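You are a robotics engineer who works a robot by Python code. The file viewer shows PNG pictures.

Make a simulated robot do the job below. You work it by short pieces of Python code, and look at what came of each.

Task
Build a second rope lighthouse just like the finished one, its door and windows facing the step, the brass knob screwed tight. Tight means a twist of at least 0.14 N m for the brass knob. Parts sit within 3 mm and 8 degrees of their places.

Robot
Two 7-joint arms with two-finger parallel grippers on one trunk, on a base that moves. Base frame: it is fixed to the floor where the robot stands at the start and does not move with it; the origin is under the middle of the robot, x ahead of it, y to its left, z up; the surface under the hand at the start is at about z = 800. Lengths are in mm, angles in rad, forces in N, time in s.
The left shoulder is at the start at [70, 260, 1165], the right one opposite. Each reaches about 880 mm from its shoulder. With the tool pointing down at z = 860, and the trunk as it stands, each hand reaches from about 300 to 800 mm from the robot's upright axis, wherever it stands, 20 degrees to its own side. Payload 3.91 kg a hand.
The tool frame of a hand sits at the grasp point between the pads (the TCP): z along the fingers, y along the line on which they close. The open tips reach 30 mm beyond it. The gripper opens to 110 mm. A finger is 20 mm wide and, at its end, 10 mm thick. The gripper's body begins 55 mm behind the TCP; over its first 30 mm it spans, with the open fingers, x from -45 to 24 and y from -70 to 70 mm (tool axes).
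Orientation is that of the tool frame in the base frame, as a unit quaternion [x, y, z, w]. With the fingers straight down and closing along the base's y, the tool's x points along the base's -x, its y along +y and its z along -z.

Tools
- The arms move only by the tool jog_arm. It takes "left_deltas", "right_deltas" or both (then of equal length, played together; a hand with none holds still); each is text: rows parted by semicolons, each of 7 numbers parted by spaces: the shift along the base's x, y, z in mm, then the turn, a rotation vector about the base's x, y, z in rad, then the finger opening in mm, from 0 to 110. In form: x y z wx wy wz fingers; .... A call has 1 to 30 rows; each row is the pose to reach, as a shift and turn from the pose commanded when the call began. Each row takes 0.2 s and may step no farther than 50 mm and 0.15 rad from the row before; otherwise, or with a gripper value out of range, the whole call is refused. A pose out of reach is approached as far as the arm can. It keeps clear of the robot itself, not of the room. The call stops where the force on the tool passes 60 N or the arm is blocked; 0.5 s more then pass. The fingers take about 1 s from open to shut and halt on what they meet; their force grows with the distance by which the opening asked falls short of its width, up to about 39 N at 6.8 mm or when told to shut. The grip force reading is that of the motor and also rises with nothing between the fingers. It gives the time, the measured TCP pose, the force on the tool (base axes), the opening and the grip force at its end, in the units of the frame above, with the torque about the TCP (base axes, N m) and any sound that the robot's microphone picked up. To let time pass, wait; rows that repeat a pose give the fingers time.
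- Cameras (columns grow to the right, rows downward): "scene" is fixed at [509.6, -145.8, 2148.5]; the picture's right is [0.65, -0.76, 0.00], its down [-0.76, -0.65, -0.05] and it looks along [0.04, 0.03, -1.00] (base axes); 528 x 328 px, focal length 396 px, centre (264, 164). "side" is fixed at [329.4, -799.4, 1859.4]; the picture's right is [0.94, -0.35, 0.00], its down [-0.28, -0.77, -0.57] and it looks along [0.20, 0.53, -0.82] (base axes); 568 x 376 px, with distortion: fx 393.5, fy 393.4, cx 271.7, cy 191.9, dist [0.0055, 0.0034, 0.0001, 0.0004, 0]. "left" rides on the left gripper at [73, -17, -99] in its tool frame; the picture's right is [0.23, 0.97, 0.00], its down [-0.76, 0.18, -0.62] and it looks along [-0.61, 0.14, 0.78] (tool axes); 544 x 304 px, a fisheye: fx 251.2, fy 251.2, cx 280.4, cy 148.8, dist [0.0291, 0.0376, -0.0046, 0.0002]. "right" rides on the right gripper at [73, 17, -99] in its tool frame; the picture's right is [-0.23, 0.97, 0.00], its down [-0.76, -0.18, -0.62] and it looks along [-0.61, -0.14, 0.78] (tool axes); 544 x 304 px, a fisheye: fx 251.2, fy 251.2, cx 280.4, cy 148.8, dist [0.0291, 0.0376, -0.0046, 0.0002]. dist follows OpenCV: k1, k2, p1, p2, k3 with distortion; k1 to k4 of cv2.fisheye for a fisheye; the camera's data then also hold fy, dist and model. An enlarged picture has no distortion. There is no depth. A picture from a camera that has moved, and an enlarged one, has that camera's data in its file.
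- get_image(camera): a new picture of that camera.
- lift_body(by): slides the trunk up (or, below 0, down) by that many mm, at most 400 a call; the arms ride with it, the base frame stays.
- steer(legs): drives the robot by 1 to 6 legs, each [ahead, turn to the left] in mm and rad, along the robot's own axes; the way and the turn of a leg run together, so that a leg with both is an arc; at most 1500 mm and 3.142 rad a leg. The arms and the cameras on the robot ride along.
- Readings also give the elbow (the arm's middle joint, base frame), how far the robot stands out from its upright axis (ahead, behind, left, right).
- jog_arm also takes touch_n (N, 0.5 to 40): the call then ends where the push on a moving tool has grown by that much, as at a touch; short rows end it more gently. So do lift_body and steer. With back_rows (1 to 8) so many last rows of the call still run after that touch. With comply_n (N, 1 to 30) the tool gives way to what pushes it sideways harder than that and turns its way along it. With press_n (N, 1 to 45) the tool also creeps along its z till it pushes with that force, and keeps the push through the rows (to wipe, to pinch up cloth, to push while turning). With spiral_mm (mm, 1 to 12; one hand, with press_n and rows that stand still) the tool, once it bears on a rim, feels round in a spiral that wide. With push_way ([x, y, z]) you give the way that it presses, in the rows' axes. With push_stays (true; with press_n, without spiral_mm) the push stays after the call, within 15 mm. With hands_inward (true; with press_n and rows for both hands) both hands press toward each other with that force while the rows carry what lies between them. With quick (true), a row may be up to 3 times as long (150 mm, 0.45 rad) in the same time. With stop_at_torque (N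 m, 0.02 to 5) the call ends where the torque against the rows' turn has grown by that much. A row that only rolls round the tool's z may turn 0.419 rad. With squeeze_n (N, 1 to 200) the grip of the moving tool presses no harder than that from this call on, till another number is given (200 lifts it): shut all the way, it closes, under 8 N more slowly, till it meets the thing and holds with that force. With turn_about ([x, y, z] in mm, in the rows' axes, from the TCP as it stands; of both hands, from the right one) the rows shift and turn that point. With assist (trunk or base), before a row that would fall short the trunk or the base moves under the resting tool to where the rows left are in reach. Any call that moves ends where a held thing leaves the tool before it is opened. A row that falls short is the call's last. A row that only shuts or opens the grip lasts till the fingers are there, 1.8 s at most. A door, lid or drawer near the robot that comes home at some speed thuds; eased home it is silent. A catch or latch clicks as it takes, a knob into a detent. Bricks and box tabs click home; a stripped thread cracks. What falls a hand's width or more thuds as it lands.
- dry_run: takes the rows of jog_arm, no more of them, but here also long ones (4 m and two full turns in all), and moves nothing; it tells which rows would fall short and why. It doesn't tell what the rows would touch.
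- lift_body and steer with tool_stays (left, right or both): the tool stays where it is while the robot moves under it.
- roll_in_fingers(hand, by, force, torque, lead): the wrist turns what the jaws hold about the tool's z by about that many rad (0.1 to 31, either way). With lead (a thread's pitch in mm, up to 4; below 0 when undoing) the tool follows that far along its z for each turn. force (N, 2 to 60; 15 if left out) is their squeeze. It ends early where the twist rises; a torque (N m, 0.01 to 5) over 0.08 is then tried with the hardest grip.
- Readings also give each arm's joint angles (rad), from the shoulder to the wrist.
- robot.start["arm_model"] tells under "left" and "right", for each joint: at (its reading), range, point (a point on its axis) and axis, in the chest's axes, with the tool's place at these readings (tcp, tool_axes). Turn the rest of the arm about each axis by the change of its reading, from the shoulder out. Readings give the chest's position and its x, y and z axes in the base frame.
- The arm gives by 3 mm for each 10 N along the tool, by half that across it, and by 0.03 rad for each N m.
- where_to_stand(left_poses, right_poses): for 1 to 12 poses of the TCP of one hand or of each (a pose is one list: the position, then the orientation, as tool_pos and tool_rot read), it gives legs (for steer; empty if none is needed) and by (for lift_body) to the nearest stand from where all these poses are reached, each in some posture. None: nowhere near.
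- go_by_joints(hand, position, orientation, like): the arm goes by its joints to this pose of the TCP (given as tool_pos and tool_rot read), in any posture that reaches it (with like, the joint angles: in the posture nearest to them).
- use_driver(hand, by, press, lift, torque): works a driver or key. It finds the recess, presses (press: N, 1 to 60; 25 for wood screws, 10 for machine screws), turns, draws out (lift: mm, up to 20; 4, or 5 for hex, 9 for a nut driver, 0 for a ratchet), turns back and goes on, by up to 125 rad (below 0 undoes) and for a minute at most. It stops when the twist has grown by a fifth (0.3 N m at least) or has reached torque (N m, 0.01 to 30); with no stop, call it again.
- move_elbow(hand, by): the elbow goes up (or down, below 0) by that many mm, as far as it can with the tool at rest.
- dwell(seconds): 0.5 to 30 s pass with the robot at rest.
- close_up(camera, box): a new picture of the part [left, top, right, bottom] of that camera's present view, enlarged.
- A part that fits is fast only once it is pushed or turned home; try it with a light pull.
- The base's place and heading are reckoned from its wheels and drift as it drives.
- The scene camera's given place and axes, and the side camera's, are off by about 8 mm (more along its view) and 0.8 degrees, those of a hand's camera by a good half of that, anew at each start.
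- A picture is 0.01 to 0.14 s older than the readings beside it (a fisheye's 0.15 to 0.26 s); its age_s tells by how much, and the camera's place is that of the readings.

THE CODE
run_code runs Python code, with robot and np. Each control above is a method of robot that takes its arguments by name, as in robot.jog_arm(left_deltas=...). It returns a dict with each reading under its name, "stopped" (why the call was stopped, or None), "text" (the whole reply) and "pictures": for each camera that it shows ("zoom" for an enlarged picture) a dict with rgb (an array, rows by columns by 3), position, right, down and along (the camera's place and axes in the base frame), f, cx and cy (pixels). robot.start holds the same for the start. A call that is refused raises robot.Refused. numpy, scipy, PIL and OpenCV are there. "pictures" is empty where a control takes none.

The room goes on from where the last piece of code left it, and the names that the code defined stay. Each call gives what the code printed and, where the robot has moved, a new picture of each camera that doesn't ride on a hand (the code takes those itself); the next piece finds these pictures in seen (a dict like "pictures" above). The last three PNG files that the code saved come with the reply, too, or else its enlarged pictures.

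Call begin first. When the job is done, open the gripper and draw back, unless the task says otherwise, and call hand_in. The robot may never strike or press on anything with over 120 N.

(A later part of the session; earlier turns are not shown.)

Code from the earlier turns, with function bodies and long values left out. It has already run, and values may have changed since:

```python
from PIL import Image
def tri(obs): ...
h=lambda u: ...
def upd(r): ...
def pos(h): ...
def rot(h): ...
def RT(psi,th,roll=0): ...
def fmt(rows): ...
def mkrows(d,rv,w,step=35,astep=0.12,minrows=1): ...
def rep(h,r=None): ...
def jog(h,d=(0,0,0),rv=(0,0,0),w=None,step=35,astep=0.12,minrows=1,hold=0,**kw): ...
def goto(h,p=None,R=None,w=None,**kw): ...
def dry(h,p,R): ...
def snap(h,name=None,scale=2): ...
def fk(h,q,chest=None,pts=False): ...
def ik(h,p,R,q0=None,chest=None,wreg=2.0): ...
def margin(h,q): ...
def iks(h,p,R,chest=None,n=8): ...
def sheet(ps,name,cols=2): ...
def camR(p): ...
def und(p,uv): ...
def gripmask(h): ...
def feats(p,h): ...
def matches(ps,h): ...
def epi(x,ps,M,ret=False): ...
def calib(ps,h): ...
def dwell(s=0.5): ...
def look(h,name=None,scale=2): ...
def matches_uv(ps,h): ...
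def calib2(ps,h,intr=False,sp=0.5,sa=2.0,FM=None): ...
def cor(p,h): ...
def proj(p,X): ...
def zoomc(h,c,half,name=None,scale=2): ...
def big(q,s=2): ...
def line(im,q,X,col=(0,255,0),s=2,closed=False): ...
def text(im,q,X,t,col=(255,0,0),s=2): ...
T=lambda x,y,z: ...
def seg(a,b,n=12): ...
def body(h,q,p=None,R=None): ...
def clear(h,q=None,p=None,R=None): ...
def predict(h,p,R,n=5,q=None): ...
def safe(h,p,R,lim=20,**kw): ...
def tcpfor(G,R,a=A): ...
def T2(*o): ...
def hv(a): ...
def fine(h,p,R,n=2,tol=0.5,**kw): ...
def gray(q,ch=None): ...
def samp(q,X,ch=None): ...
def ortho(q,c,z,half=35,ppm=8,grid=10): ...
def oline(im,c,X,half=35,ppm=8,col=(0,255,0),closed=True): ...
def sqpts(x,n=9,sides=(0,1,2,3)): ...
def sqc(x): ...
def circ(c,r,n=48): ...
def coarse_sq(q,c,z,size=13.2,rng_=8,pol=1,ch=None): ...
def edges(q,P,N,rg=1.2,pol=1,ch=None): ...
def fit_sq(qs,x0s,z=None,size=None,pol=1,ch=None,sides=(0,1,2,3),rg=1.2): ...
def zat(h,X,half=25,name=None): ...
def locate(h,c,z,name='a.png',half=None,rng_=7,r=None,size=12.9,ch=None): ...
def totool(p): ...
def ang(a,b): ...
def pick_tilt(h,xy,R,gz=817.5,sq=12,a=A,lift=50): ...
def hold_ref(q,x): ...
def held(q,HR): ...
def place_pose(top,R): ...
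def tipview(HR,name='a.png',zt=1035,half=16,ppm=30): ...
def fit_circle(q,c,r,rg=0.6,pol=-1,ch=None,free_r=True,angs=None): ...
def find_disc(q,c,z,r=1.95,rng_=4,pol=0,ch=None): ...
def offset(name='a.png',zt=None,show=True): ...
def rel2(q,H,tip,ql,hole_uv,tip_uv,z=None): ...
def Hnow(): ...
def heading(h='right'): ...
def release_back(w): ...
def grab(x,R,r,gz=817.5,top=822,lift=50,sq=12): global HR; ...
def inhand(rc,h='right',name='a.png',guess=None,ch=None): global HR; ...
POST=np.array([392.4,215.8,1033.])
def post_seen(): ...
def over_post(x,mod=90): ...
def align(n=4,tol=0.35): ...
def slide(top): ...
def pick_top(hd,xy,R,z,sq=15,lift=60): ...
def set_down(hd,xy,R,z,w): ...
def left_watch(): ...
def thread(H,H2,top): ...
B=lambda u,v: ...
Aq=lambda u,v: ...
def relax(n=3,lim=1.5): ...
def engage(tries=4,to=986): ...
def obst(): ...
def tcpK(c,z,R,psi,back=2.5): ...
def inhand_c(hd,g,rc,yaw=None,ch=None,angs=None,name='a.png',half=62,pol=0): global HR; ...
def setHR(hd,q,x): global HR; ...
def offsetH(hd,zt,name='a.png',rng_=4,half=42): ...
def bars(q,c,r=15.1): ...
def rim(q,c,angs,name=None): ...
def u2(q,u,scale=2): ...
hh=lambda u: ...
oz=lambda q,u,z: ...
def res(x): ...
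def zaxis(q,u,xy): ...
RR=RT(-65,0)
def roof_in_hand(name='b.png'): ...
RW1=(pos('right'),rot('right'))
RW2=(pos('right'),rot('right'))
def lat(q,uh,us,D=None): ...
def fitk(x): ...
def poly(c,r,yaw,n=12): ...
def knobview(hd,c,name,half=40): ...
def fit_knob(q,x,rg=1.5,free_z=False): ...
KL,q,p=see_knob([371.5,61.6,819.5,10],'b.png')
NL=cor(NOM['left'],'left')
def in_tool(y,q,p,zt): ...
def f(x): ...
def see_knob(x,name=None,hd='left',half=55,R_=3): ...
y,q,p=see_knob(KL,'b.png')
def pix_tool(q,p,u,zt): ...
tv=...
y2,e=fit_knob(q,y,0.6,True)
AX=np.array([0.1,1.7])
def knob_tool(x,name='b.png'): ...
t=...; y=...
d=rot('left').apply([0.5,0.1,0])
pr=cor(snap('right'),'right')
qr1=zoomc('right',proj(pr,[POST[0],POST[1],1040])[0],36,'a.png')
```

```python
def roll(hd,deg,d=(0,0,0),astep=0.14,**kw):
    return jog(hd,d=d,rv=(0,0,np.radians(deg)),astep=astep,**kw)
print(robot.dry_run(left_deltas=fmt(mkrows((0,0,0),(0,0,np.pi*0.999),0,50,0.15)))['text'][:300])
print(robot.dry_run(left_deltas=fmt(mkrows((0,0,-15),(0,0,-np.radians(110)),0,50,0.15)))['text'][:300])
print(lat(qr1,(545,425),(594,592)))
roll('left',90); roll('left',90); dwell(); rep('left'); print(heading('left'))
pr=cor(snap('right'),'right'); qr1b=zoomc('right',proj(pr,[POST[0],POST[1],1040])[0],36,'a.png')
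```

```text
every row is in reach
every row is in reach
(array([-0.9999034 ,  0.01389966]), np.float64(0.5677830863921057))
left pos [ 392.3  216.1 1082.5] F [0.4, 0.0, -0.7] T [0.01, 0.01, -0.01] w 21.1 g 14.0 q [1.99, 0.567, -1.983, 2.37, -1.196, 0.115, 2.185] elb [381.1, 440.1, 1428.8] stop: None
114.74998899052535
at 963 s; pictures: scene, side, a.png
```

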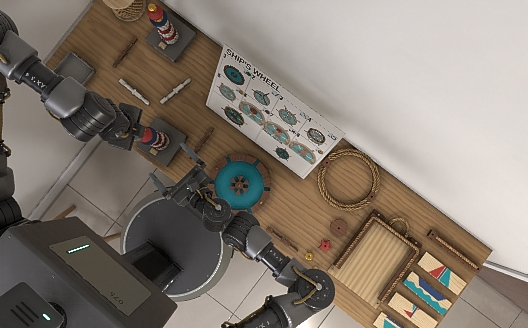

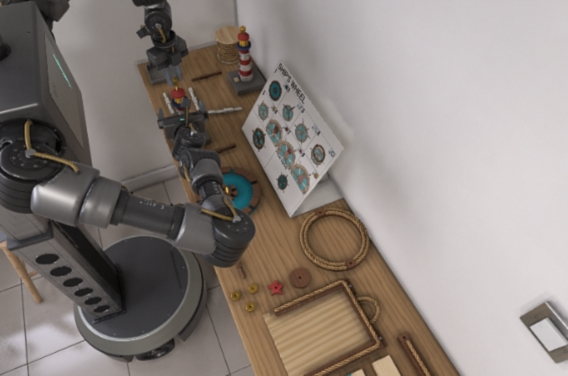

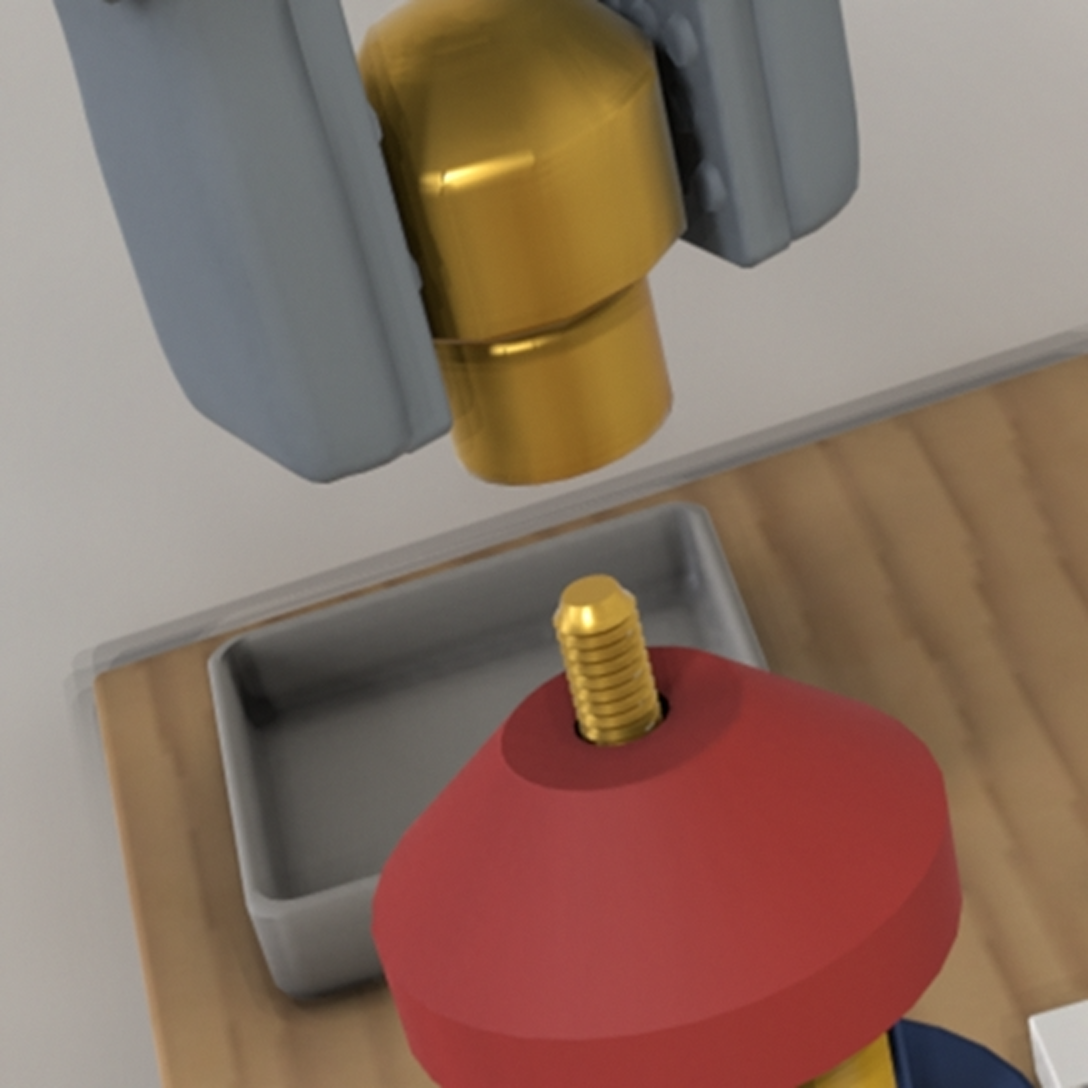

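```python
r=jog('left',d=(0,0,-9),step=2,touch_n=2.5,hold=1); dwell(); rep('left')
g=pos('left')+rot('left').apply([-1.5,1.7,16]); y,t=knob_tool([*g,(heading('left')+15)%30],'c.png'); T_ECC=t.copy()
pr=cor(snap('right'),'right'); qr1=zoomc('right',proj(pr,[POST[0],POST[1],1037])[0],30,'a.png')
safe('right',[450,85,1050],RT(105,72),touch_n=5)
safe('right',*RW2,touch_n=5); dwell()
pr=cor(snap('right'),'right'); qr2=zoomc('right',proj(pr,[POST[0],POST[1],1037])[0],30,'b.png')
```

```text
left pos [ 393.8  216.1 1073.3] F [-0.8, 0.7, -0.3] T [-0.01, -0.01, -0.01] w 21.1 g 14.1 q [1.983, 0.559, -2.009, 2.363, -1.176, 0.093, 2.178] elb [381.6, 436.8, 1428.7] stop: None
knob [ 392.37  215.46 1057.27    9.55] e 0.004 in tool [-1.22  1.49 16.96] off axis [-1.32 -0.21] yaw rel -0.1 pos [ 393.8  216.1 1073.3]
   right [ 448.1   84.  1048.4] q [1.283, 0.386, -1.707, 1.714, -0.281, 0.365, -2.047] clear [(170, 'grip', 'board'), (184, 'grip', 'post')]
SHORT 4.0 0.005 time: 972.8
left_tool_pos: [393.9, 216.1, 1073.3]
left_tool_rot: [0.54, 0.842, 0.0, 0.003]
left_force: [-0.1, 0.6, -0.3]
left_wrist_torque: [0.0, -0.02, 0.01]
left_width: 21.1
left_grasp_force: 13.8
left_joint angles: [1.983, 0.559, -2.009, 2.363, -1.176, 0.093, 2.178]
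left_elbow: [381.6, 436.8, 142
   right [ 508.5  142.6 1051. ] q [1.436, -0.065, -1.918, 0.911, -0.368, 1.173, -2.218] clear [(76, 'wrist', 'board'), (88, 'neck', 'board')]
at 973 s; pictures: scene, side, c.png, a.png, b.png
```

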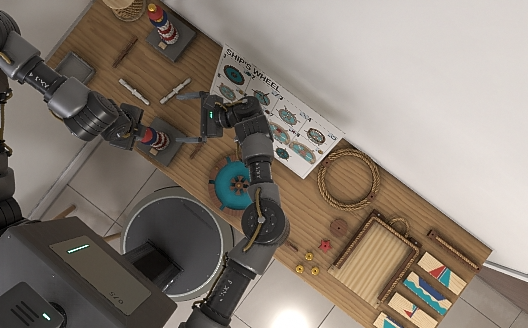

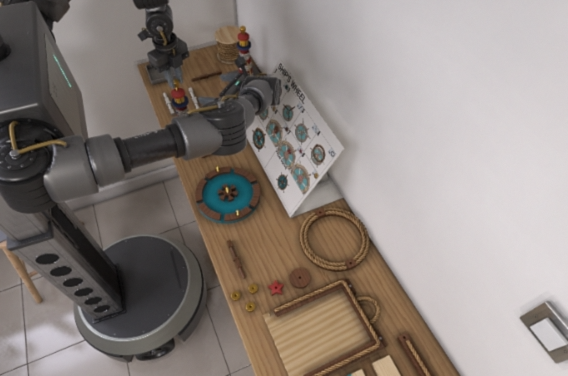

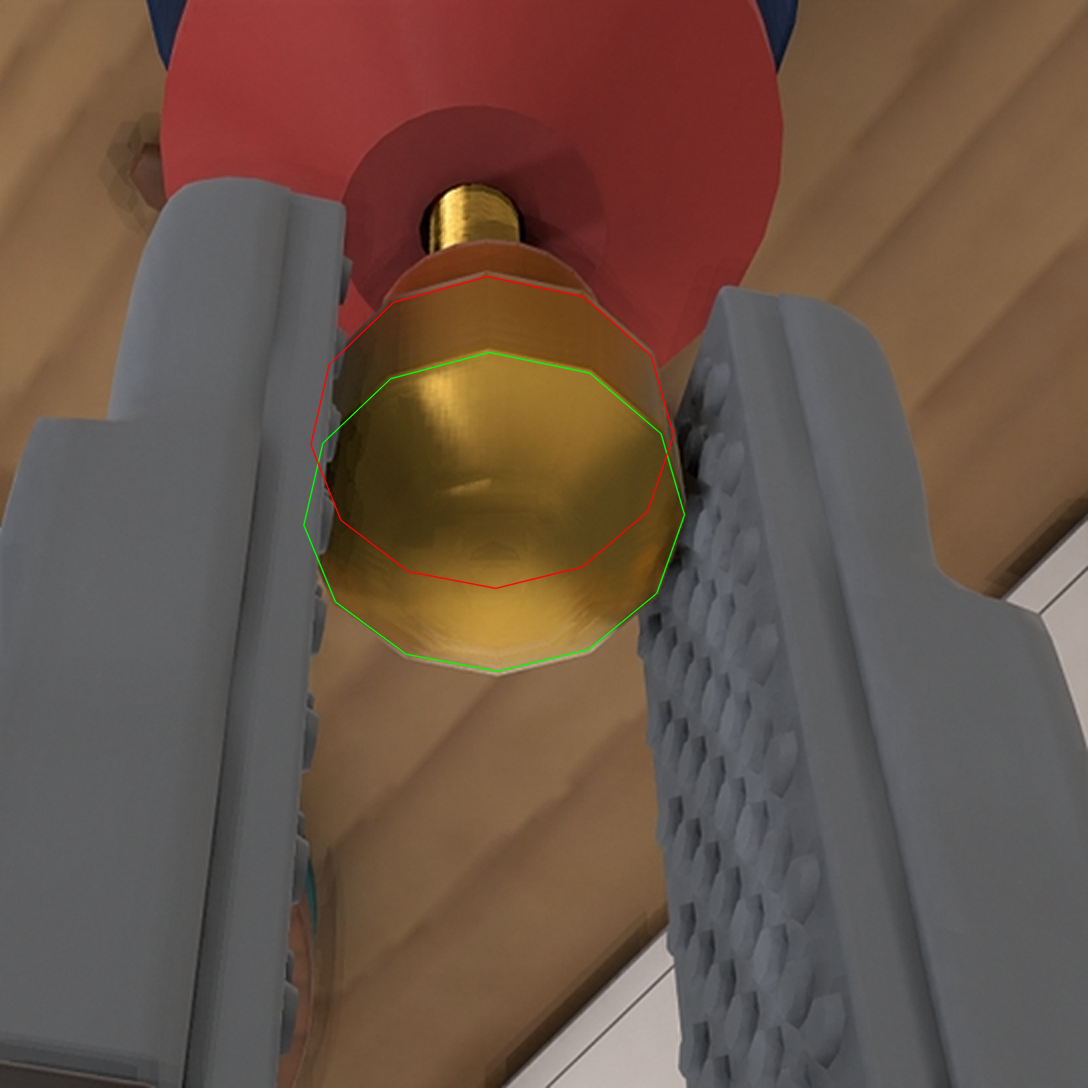

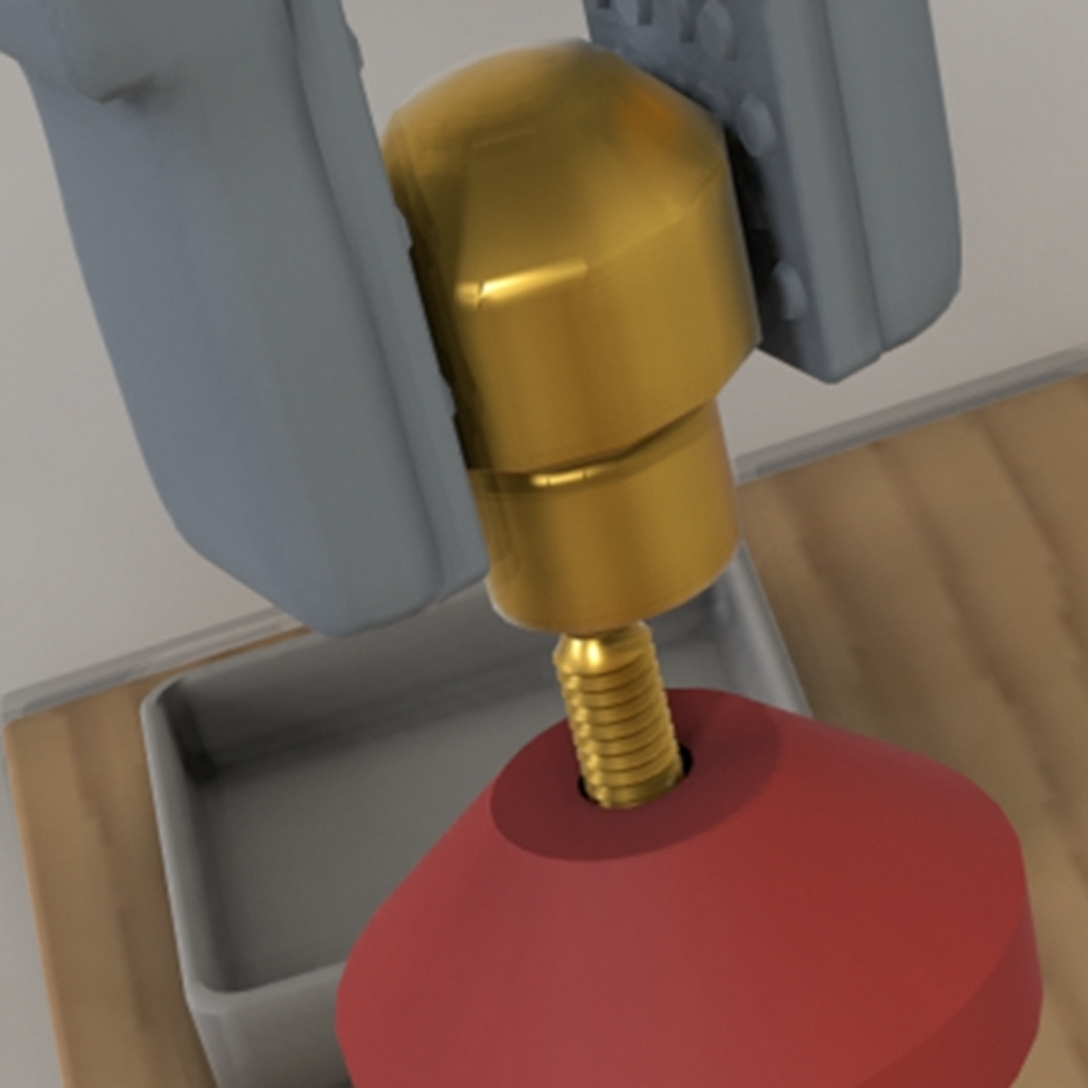

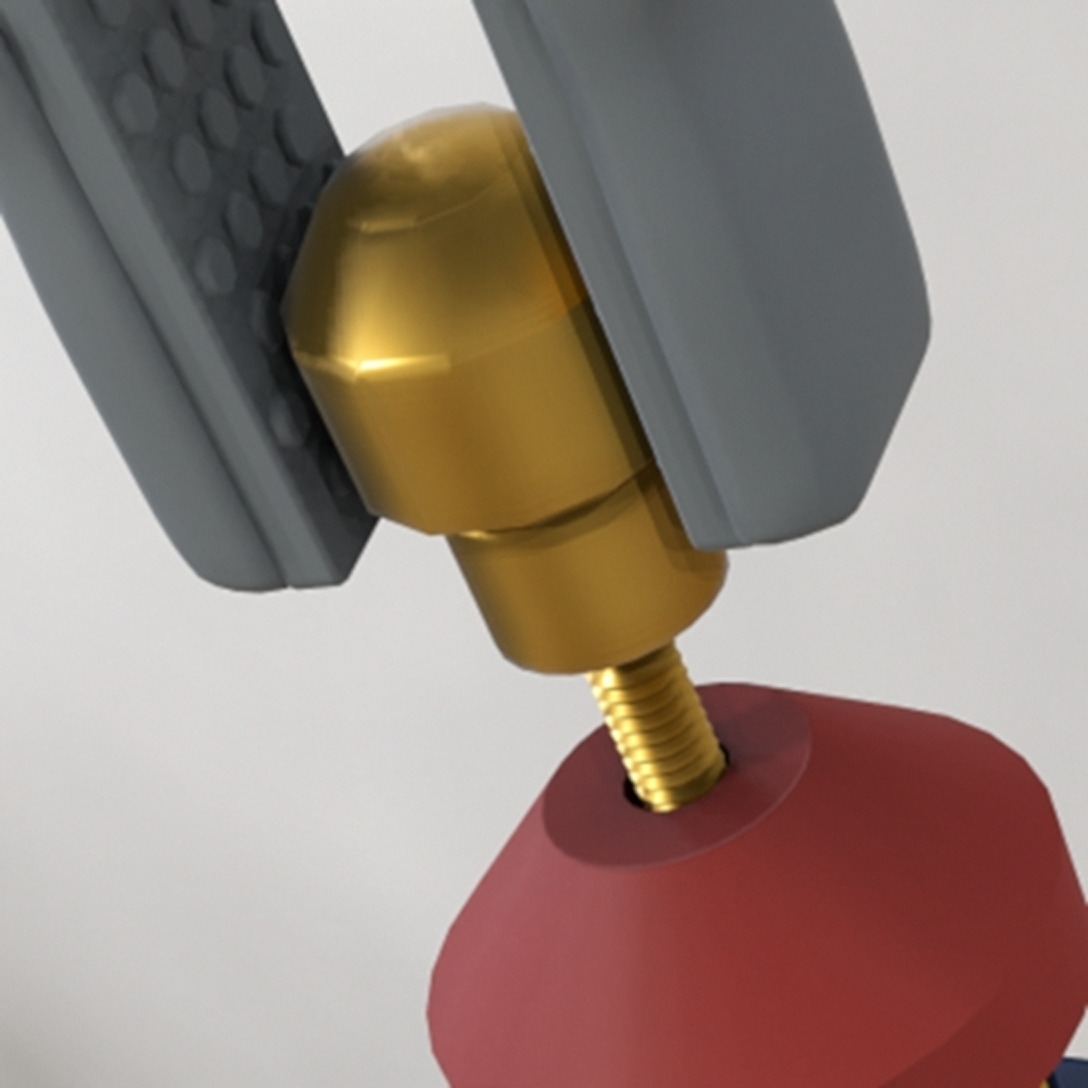

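```python
r=jog('left',d=(-1.5,0.6,-0.5),hold=2); dwell(); rep('left')
pr=cor(snap('right'),'right'); qr2=zoomc('right',proj(pr,[POST[0],POST[1],1037])[0],30,'b.png')
safe('right',[450,85,1050],RT(105,72),touch_n=5)
safe('right',*RW1,touch_n=5); dwell()
pr=cor(snap('right'),'right'); qr1=zoomc('right',proj(pr,[POST[0],POST[1],1037])[0],30,'a.png')
```

```text
left pos [ 391.   216.3 1074.3] F [0.3, -1.2, -0.5] T [-0.03, 0.02, -0.01] w 21.1 g 13.7 q [1.981, 0.557, -2.009, 2.37, -1.176, 0.089, 2.185] elb [382.6, 434.8, 1428.1] stop: None
   right [ 449.9   85.7 1048.7] q [1.279, 0.384, -1.7, 1.71, -0.283, 0.37, -2.049] clear [(170, 'grip', 'board'), (183, 'grip', 'post')]
SHORT 3.2 0.003 time: 981.6
left_tool_pos: [390.9, 216.1, 1074.4]
left_tool_rot: [0.54, 0.842, 0.0, 0.003]
left_force: [-0.4, 1.4, 0.5]
left_wrist_torque: [-0.01, 0.02, -0.04]
left_width: 21.1
left_grasp_force: 14.0
left_joint angles: [1.981, 0.557, -2.009, 2.37, -1.176, 0.089, 2.185]
left_elbow: [382.6, 436.8, 142
   right [ 380.    84.2 1053.6] q [1.073, 0.48, -1.669, 2.136, -0.096, -0.293, -2.077] clear [(178, 'grip', 'post'), (180, 'grip', 'tower')]
at 982 s; pictures: scene, side, b.png, a.png
```

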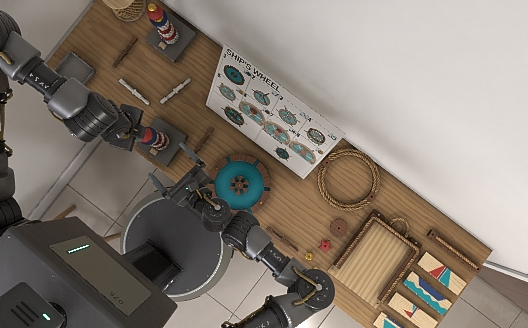

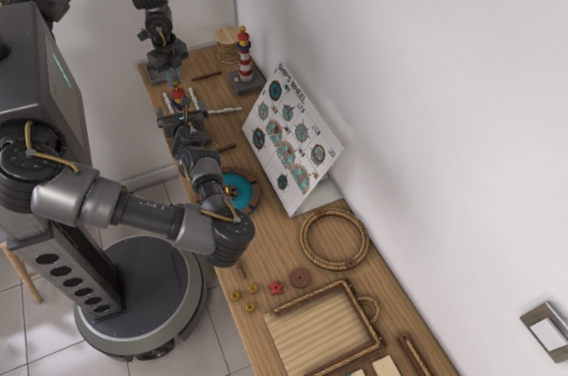

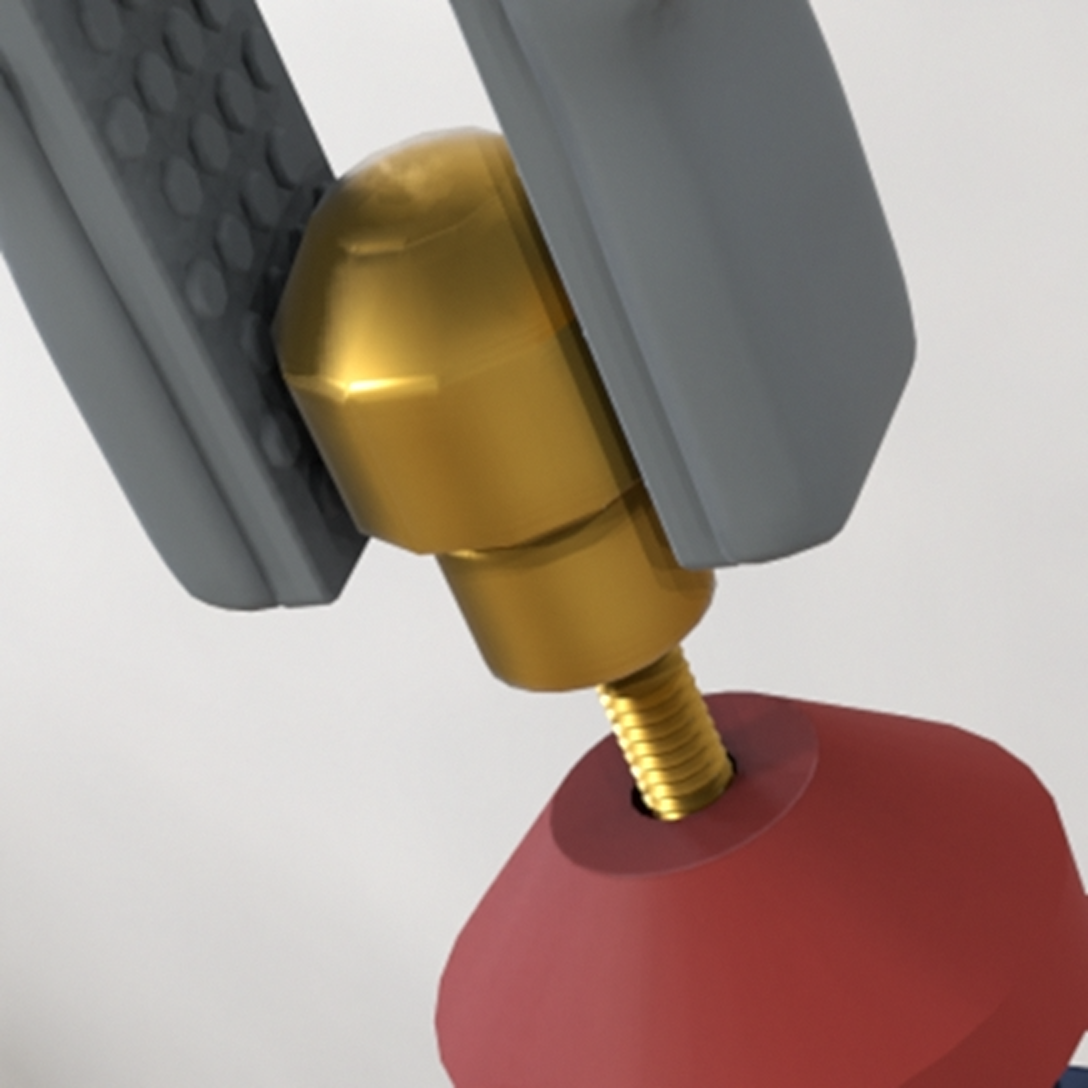

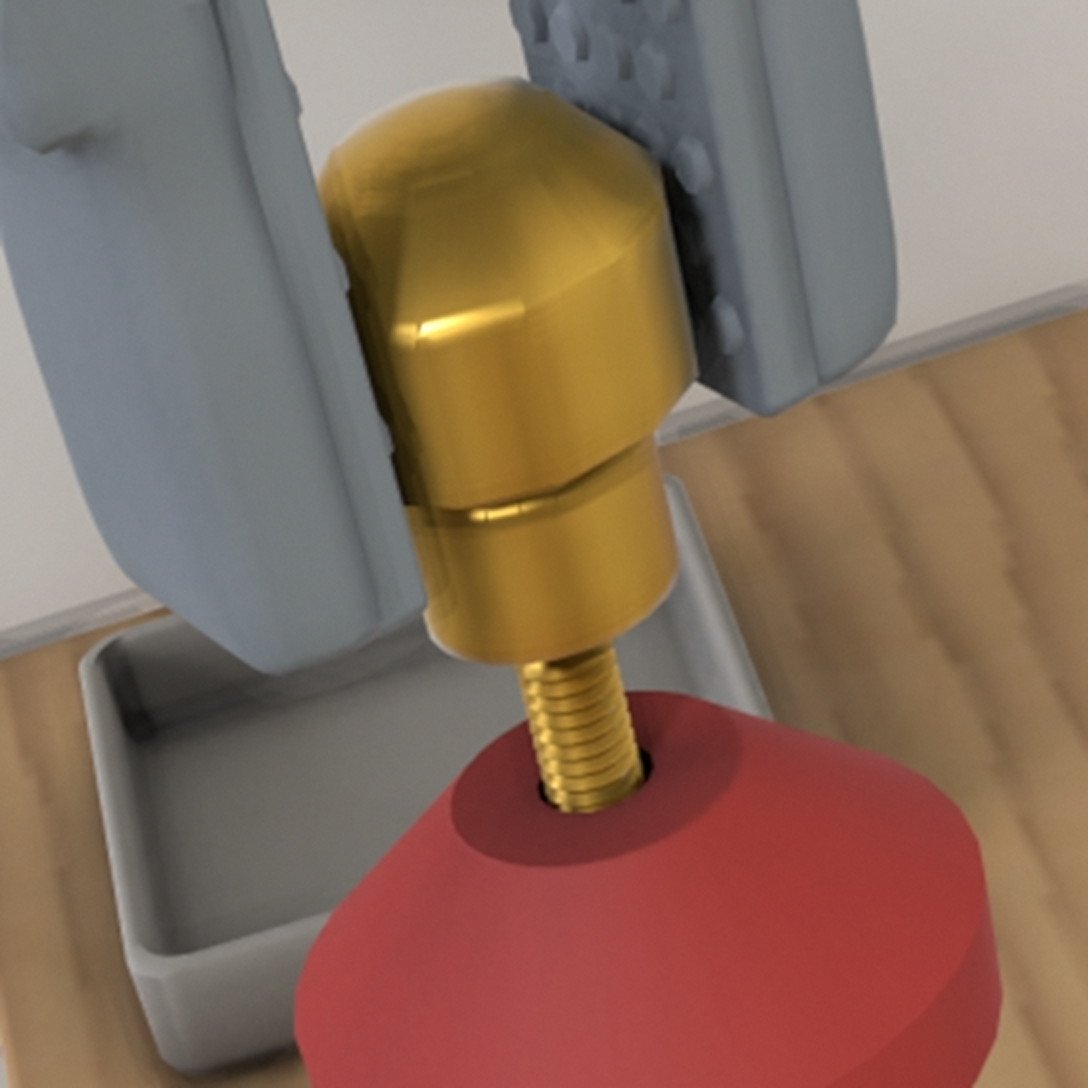

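```python
r=jog('left',d=(0.1,1.1,0),hold=2); dwell(); rep('left')
pl=cor(snap('left'),'left'); ql=zoomc('left',proj(pl,[391,215,1035])[0],36,'b.png')
pr=cor(snap('right'),'right'); qr1=zoomc('right',proj(pr,[POST[0],POST[1],1037])[0],30,'a.png')
```

```text
left pos [ 391.3  217.9 1073.9] F [-0.8, 0.0, -1.2] T [-0.01, 0.0, 0.03] w 21.1 g 14.0 q [1.979, 0.562, -2.011, 2.368, -1.176, 0.089, 2.18] elb [382.2, 440.3, 1427.4] stop: None
at 983 s; pictures: scene, side, b.png, a.png
```

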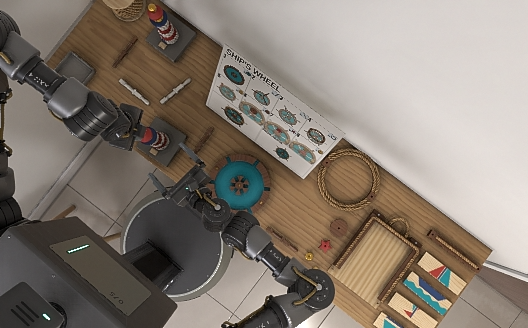

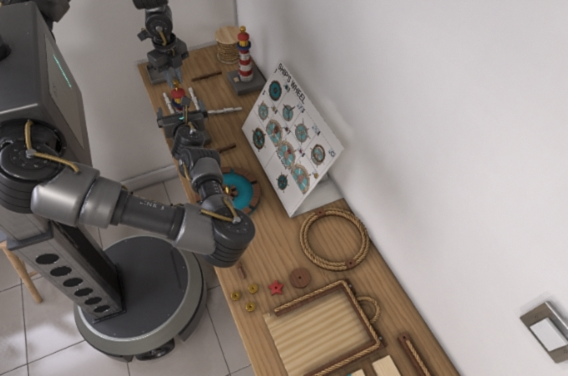

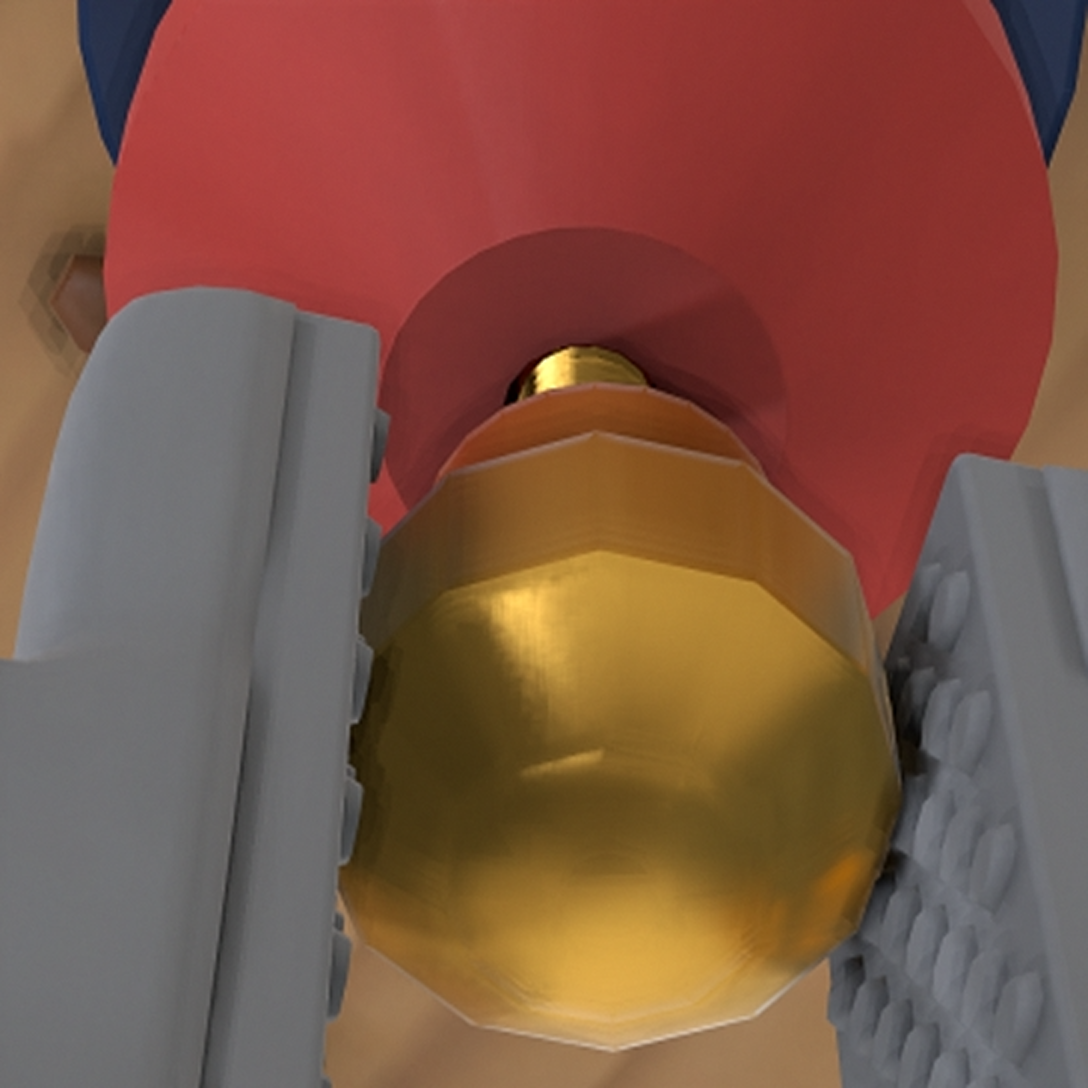

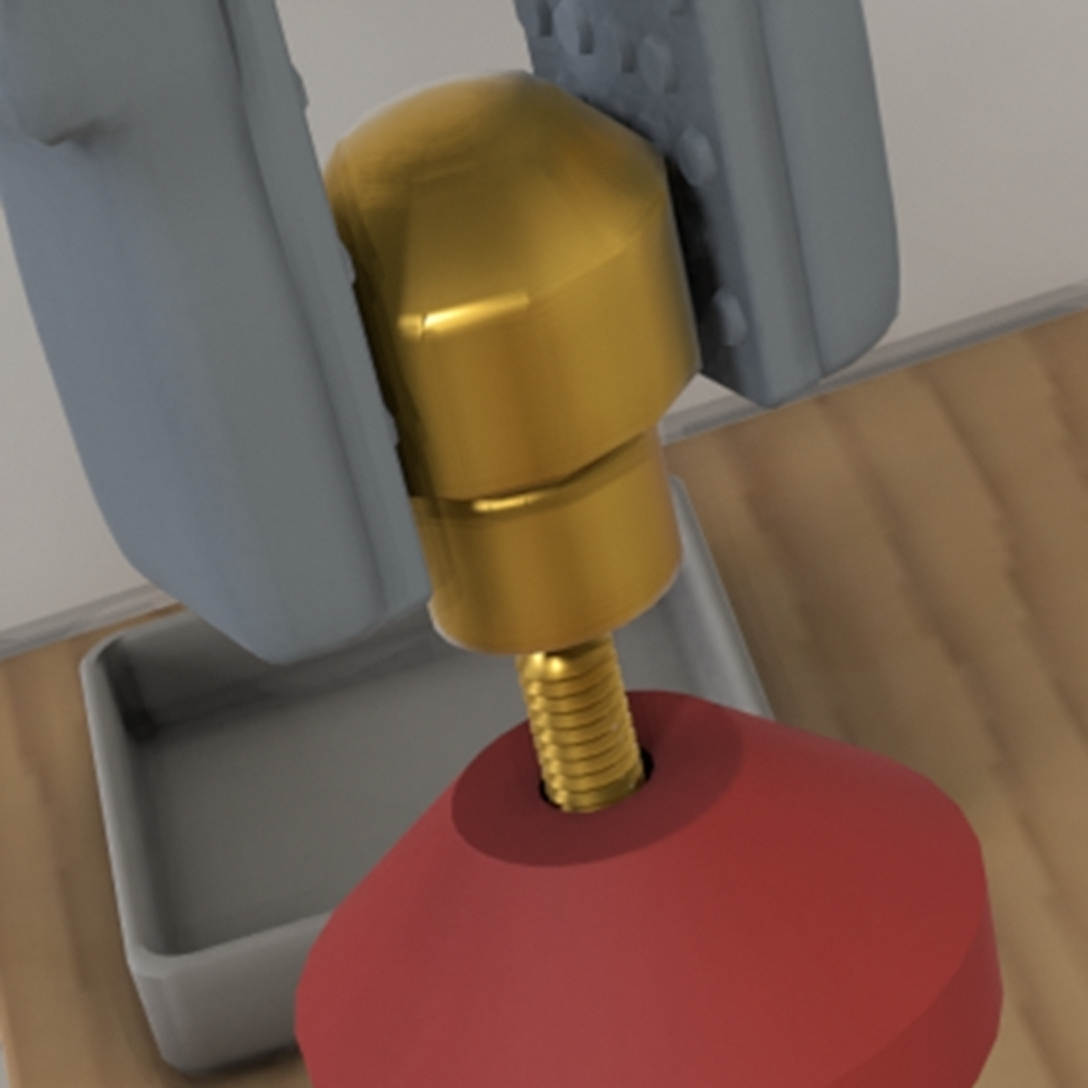

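```python
r=jog('left',d=(-0.15,-0.35,-8),step=0.6,touch_n=3); dwell(1); rep('left')
pl=cor(snap('left'),'left'); ql=zoomc('left',proj(pl,[391,215,1035])[0],36,'b.png')
pr=cor(snap('right'),'right'); qr1=zoomc('right',proj(pr,[POST[0],POST[1],1037])[0],30,'a.png')
```

```text
left pos [ 391.9  218.3 1067.7] F [1.1, -0.3, -0.9] T [0.01, -0.03, -0.02] w 21.1 g 13.5 q [1.962, 0.559, -2.014, 2.367, -1.176, 0.068, 2.18] elb [386.4, 436.7, 1419.8] stop: None
at 987 s; pictures: scene, side, b.png, a.png
```

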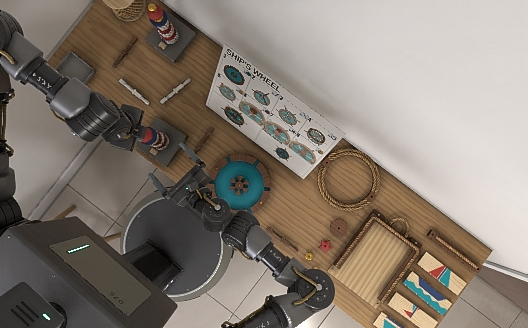

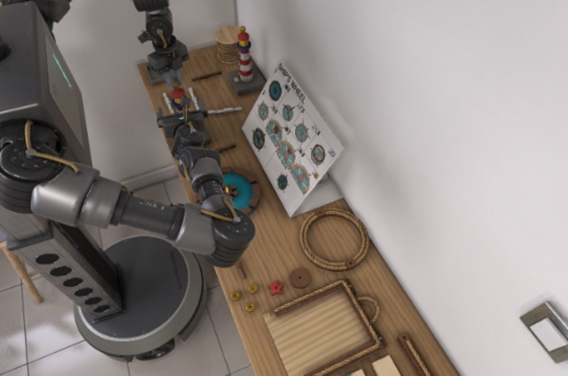

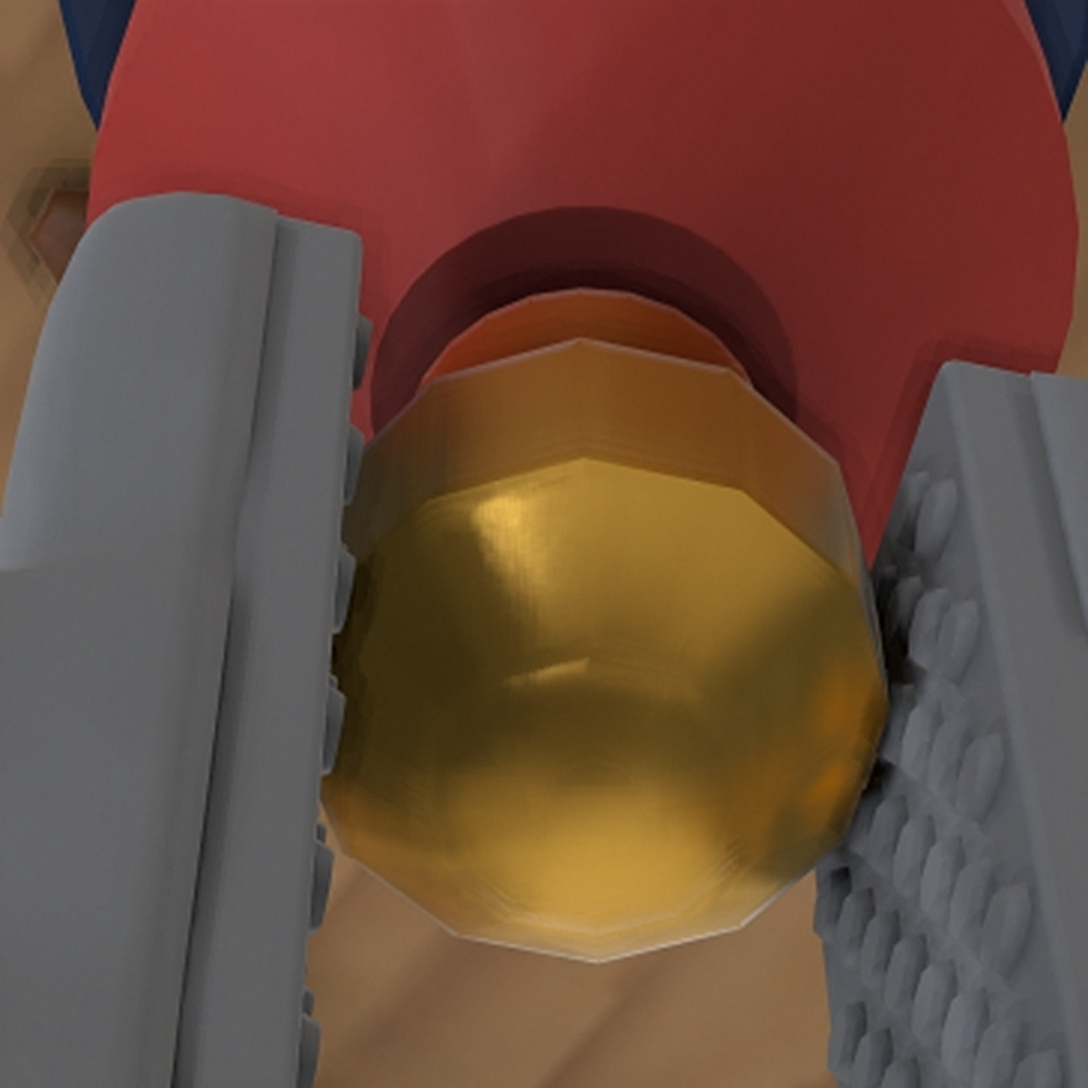

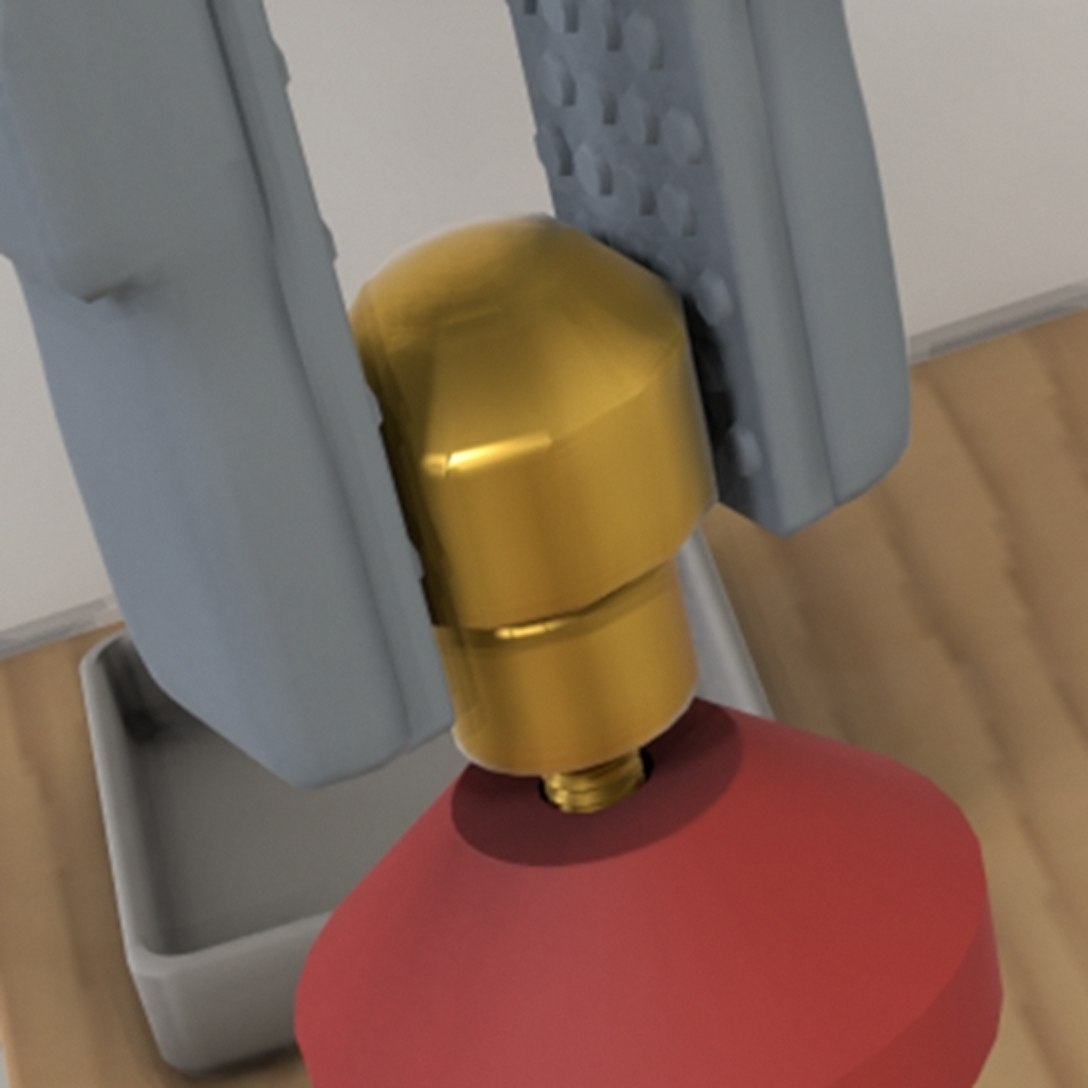

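```python
r=jog('left',d=(0.1,0,-6),step=0.5,touch_n=3); dwell(1); rep('left'); print(r['text'][-300:])
pr=cor(snap('right'),'right'); qr1=zoomc('right',proj(pr,[POST[0],POST[1],1037])[0],30,'a.png')
```

```text
STOPPED: stopped in row 6 (left hand): the force on the tool changed by as much as was asked; the commanded pose now lies on the row's line, as far along as the tool got
left pos [ 391.4  216.7 1064.3] F [0.7, -2.3, 0.9] T [-0.02, -0.04, 0.0] w 21.1 g 13.4 q [1.957, 0.56, -2.016, 2.367, -1.176, 0.063, 2.176] elb [388.5, 437.4, 1419.8] stop: None
5.0, 284.0, 513.0, 471.0]
chest position: [0.7, -0.4, 1304.6]
chest axes: [[1.0, 0.0, -0.0004], [0.0, 1.0, 0.0004], [0.0004, -0.0004, 1.0]]
stopped in row 6 (left hand): the force on the tool changed by as much as was asked; the commanded pose now lies on the row's line, as far along as the tool got
at 990 s; pictures: scene, side, a.png
```

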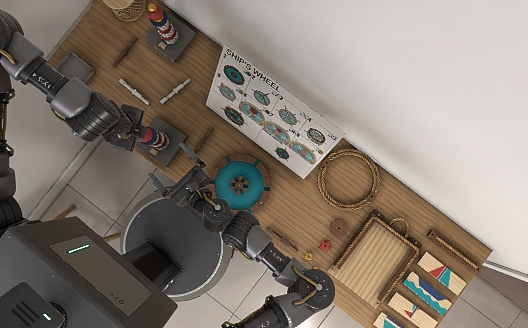

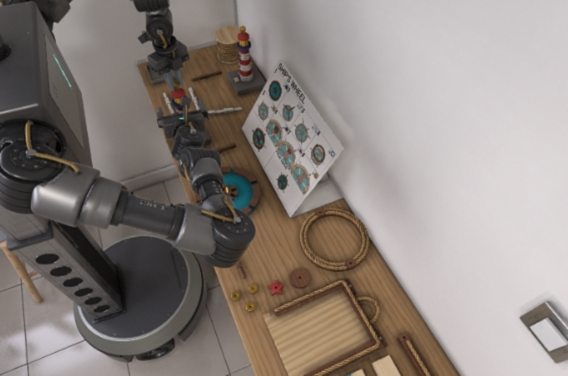

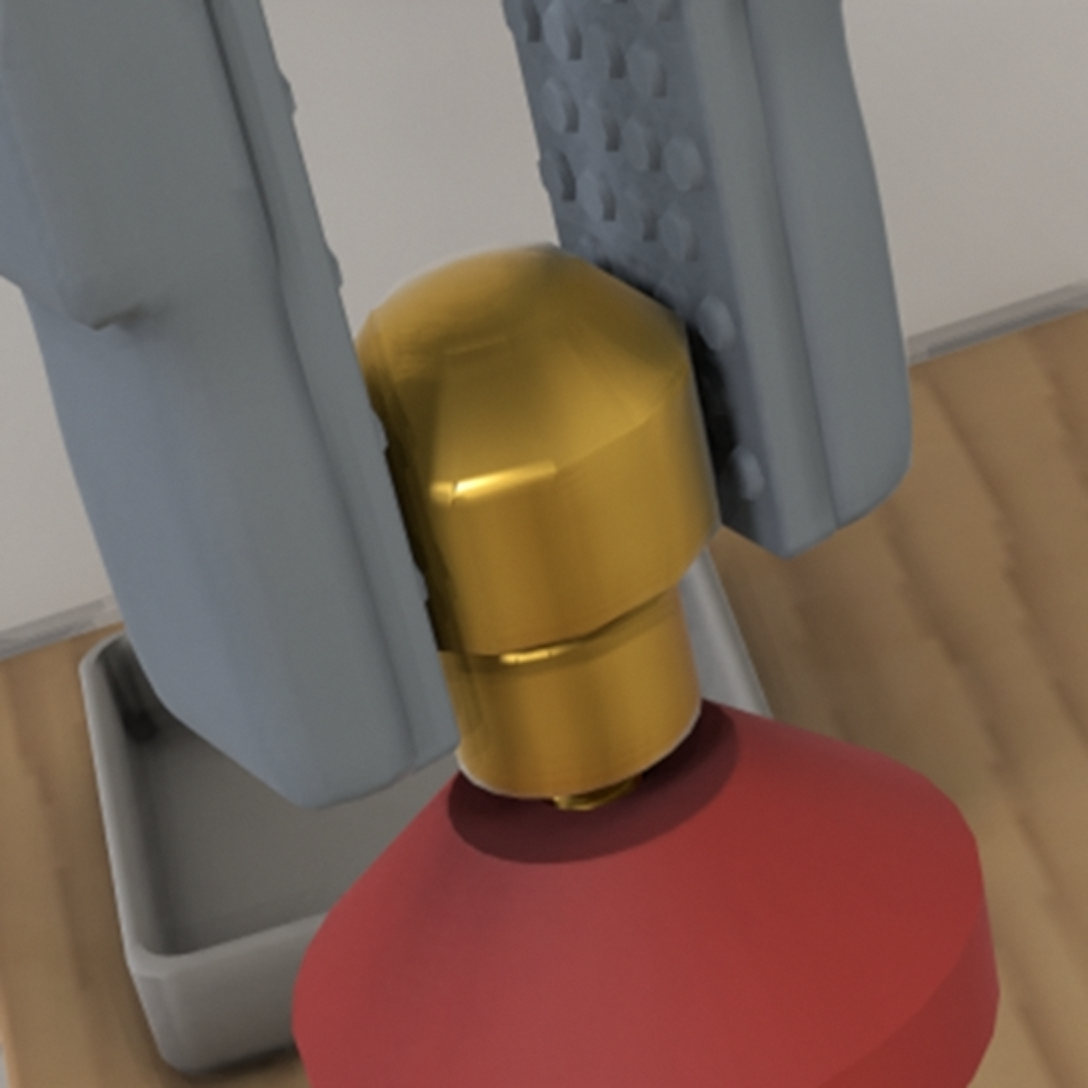

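```python
jog('left',w=30); dwell(); rep('left')
pr=cor(snap('right'),'right'); qr1=zoomc('right',proj(pr,[POST[0],POST[1],1037])[0],30,'a.png')
g=pos('left')+rot('left').apply([-1.2,1.5,17]); y,t=knob_tool([*g,(heading('left')+15)%30],'c.png')
RP=RT(97,55); print(dry('right',[405,95,930],RP)[:200],predict('right',[405,95,930],RP))
safe('right',[405,85,950],RP,touch_n=5); dwell()
pr=cor(snap('right'),'right'); qp=zoomc('right',proj(pr,[392,200,820])[0],90)
im=ortho(qp,[392,200],820,100,5); Image.fromarray(im).save('b.png')
```

```text
left pos [ 389.9  219.  1065.4] F [0.3, 0.9, -0.3] T [-0.01, -0.02, -0.01] w 30.0 g 0.1 q [1.957, 0.562, -2.016, 2.368, -1.176, 0.061, 2.176] elb [382.2, 434.1, 1417.4] stop: None
knob [ 391.74  216.73 1047.59    9.8 ] e 0.009 in tool [-2.26  1.55 17.31] off axis [-2.36 -0.15] yaw rel 0.0 pos [ 389.9  218.9 1065.4]
every row is in reach ([(126, 'grip', 'tower'), (130, 'grip', 'table'), (135, 'grip', 'tower')], array([ 1.17,  0.3 , -1.81,  1.77, -0.36, -0.06, -2.07]))
   right [404.8  83.5 950.8] q [1.197, 0.339, -1.782, 1.827, -0.403, -0.072, -2.037] clear [(140, 'grip', 'tower'), (150, 'grip', 'table')]
at 997 s; pictures: scene, side, a.png, c.png, b.png
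```

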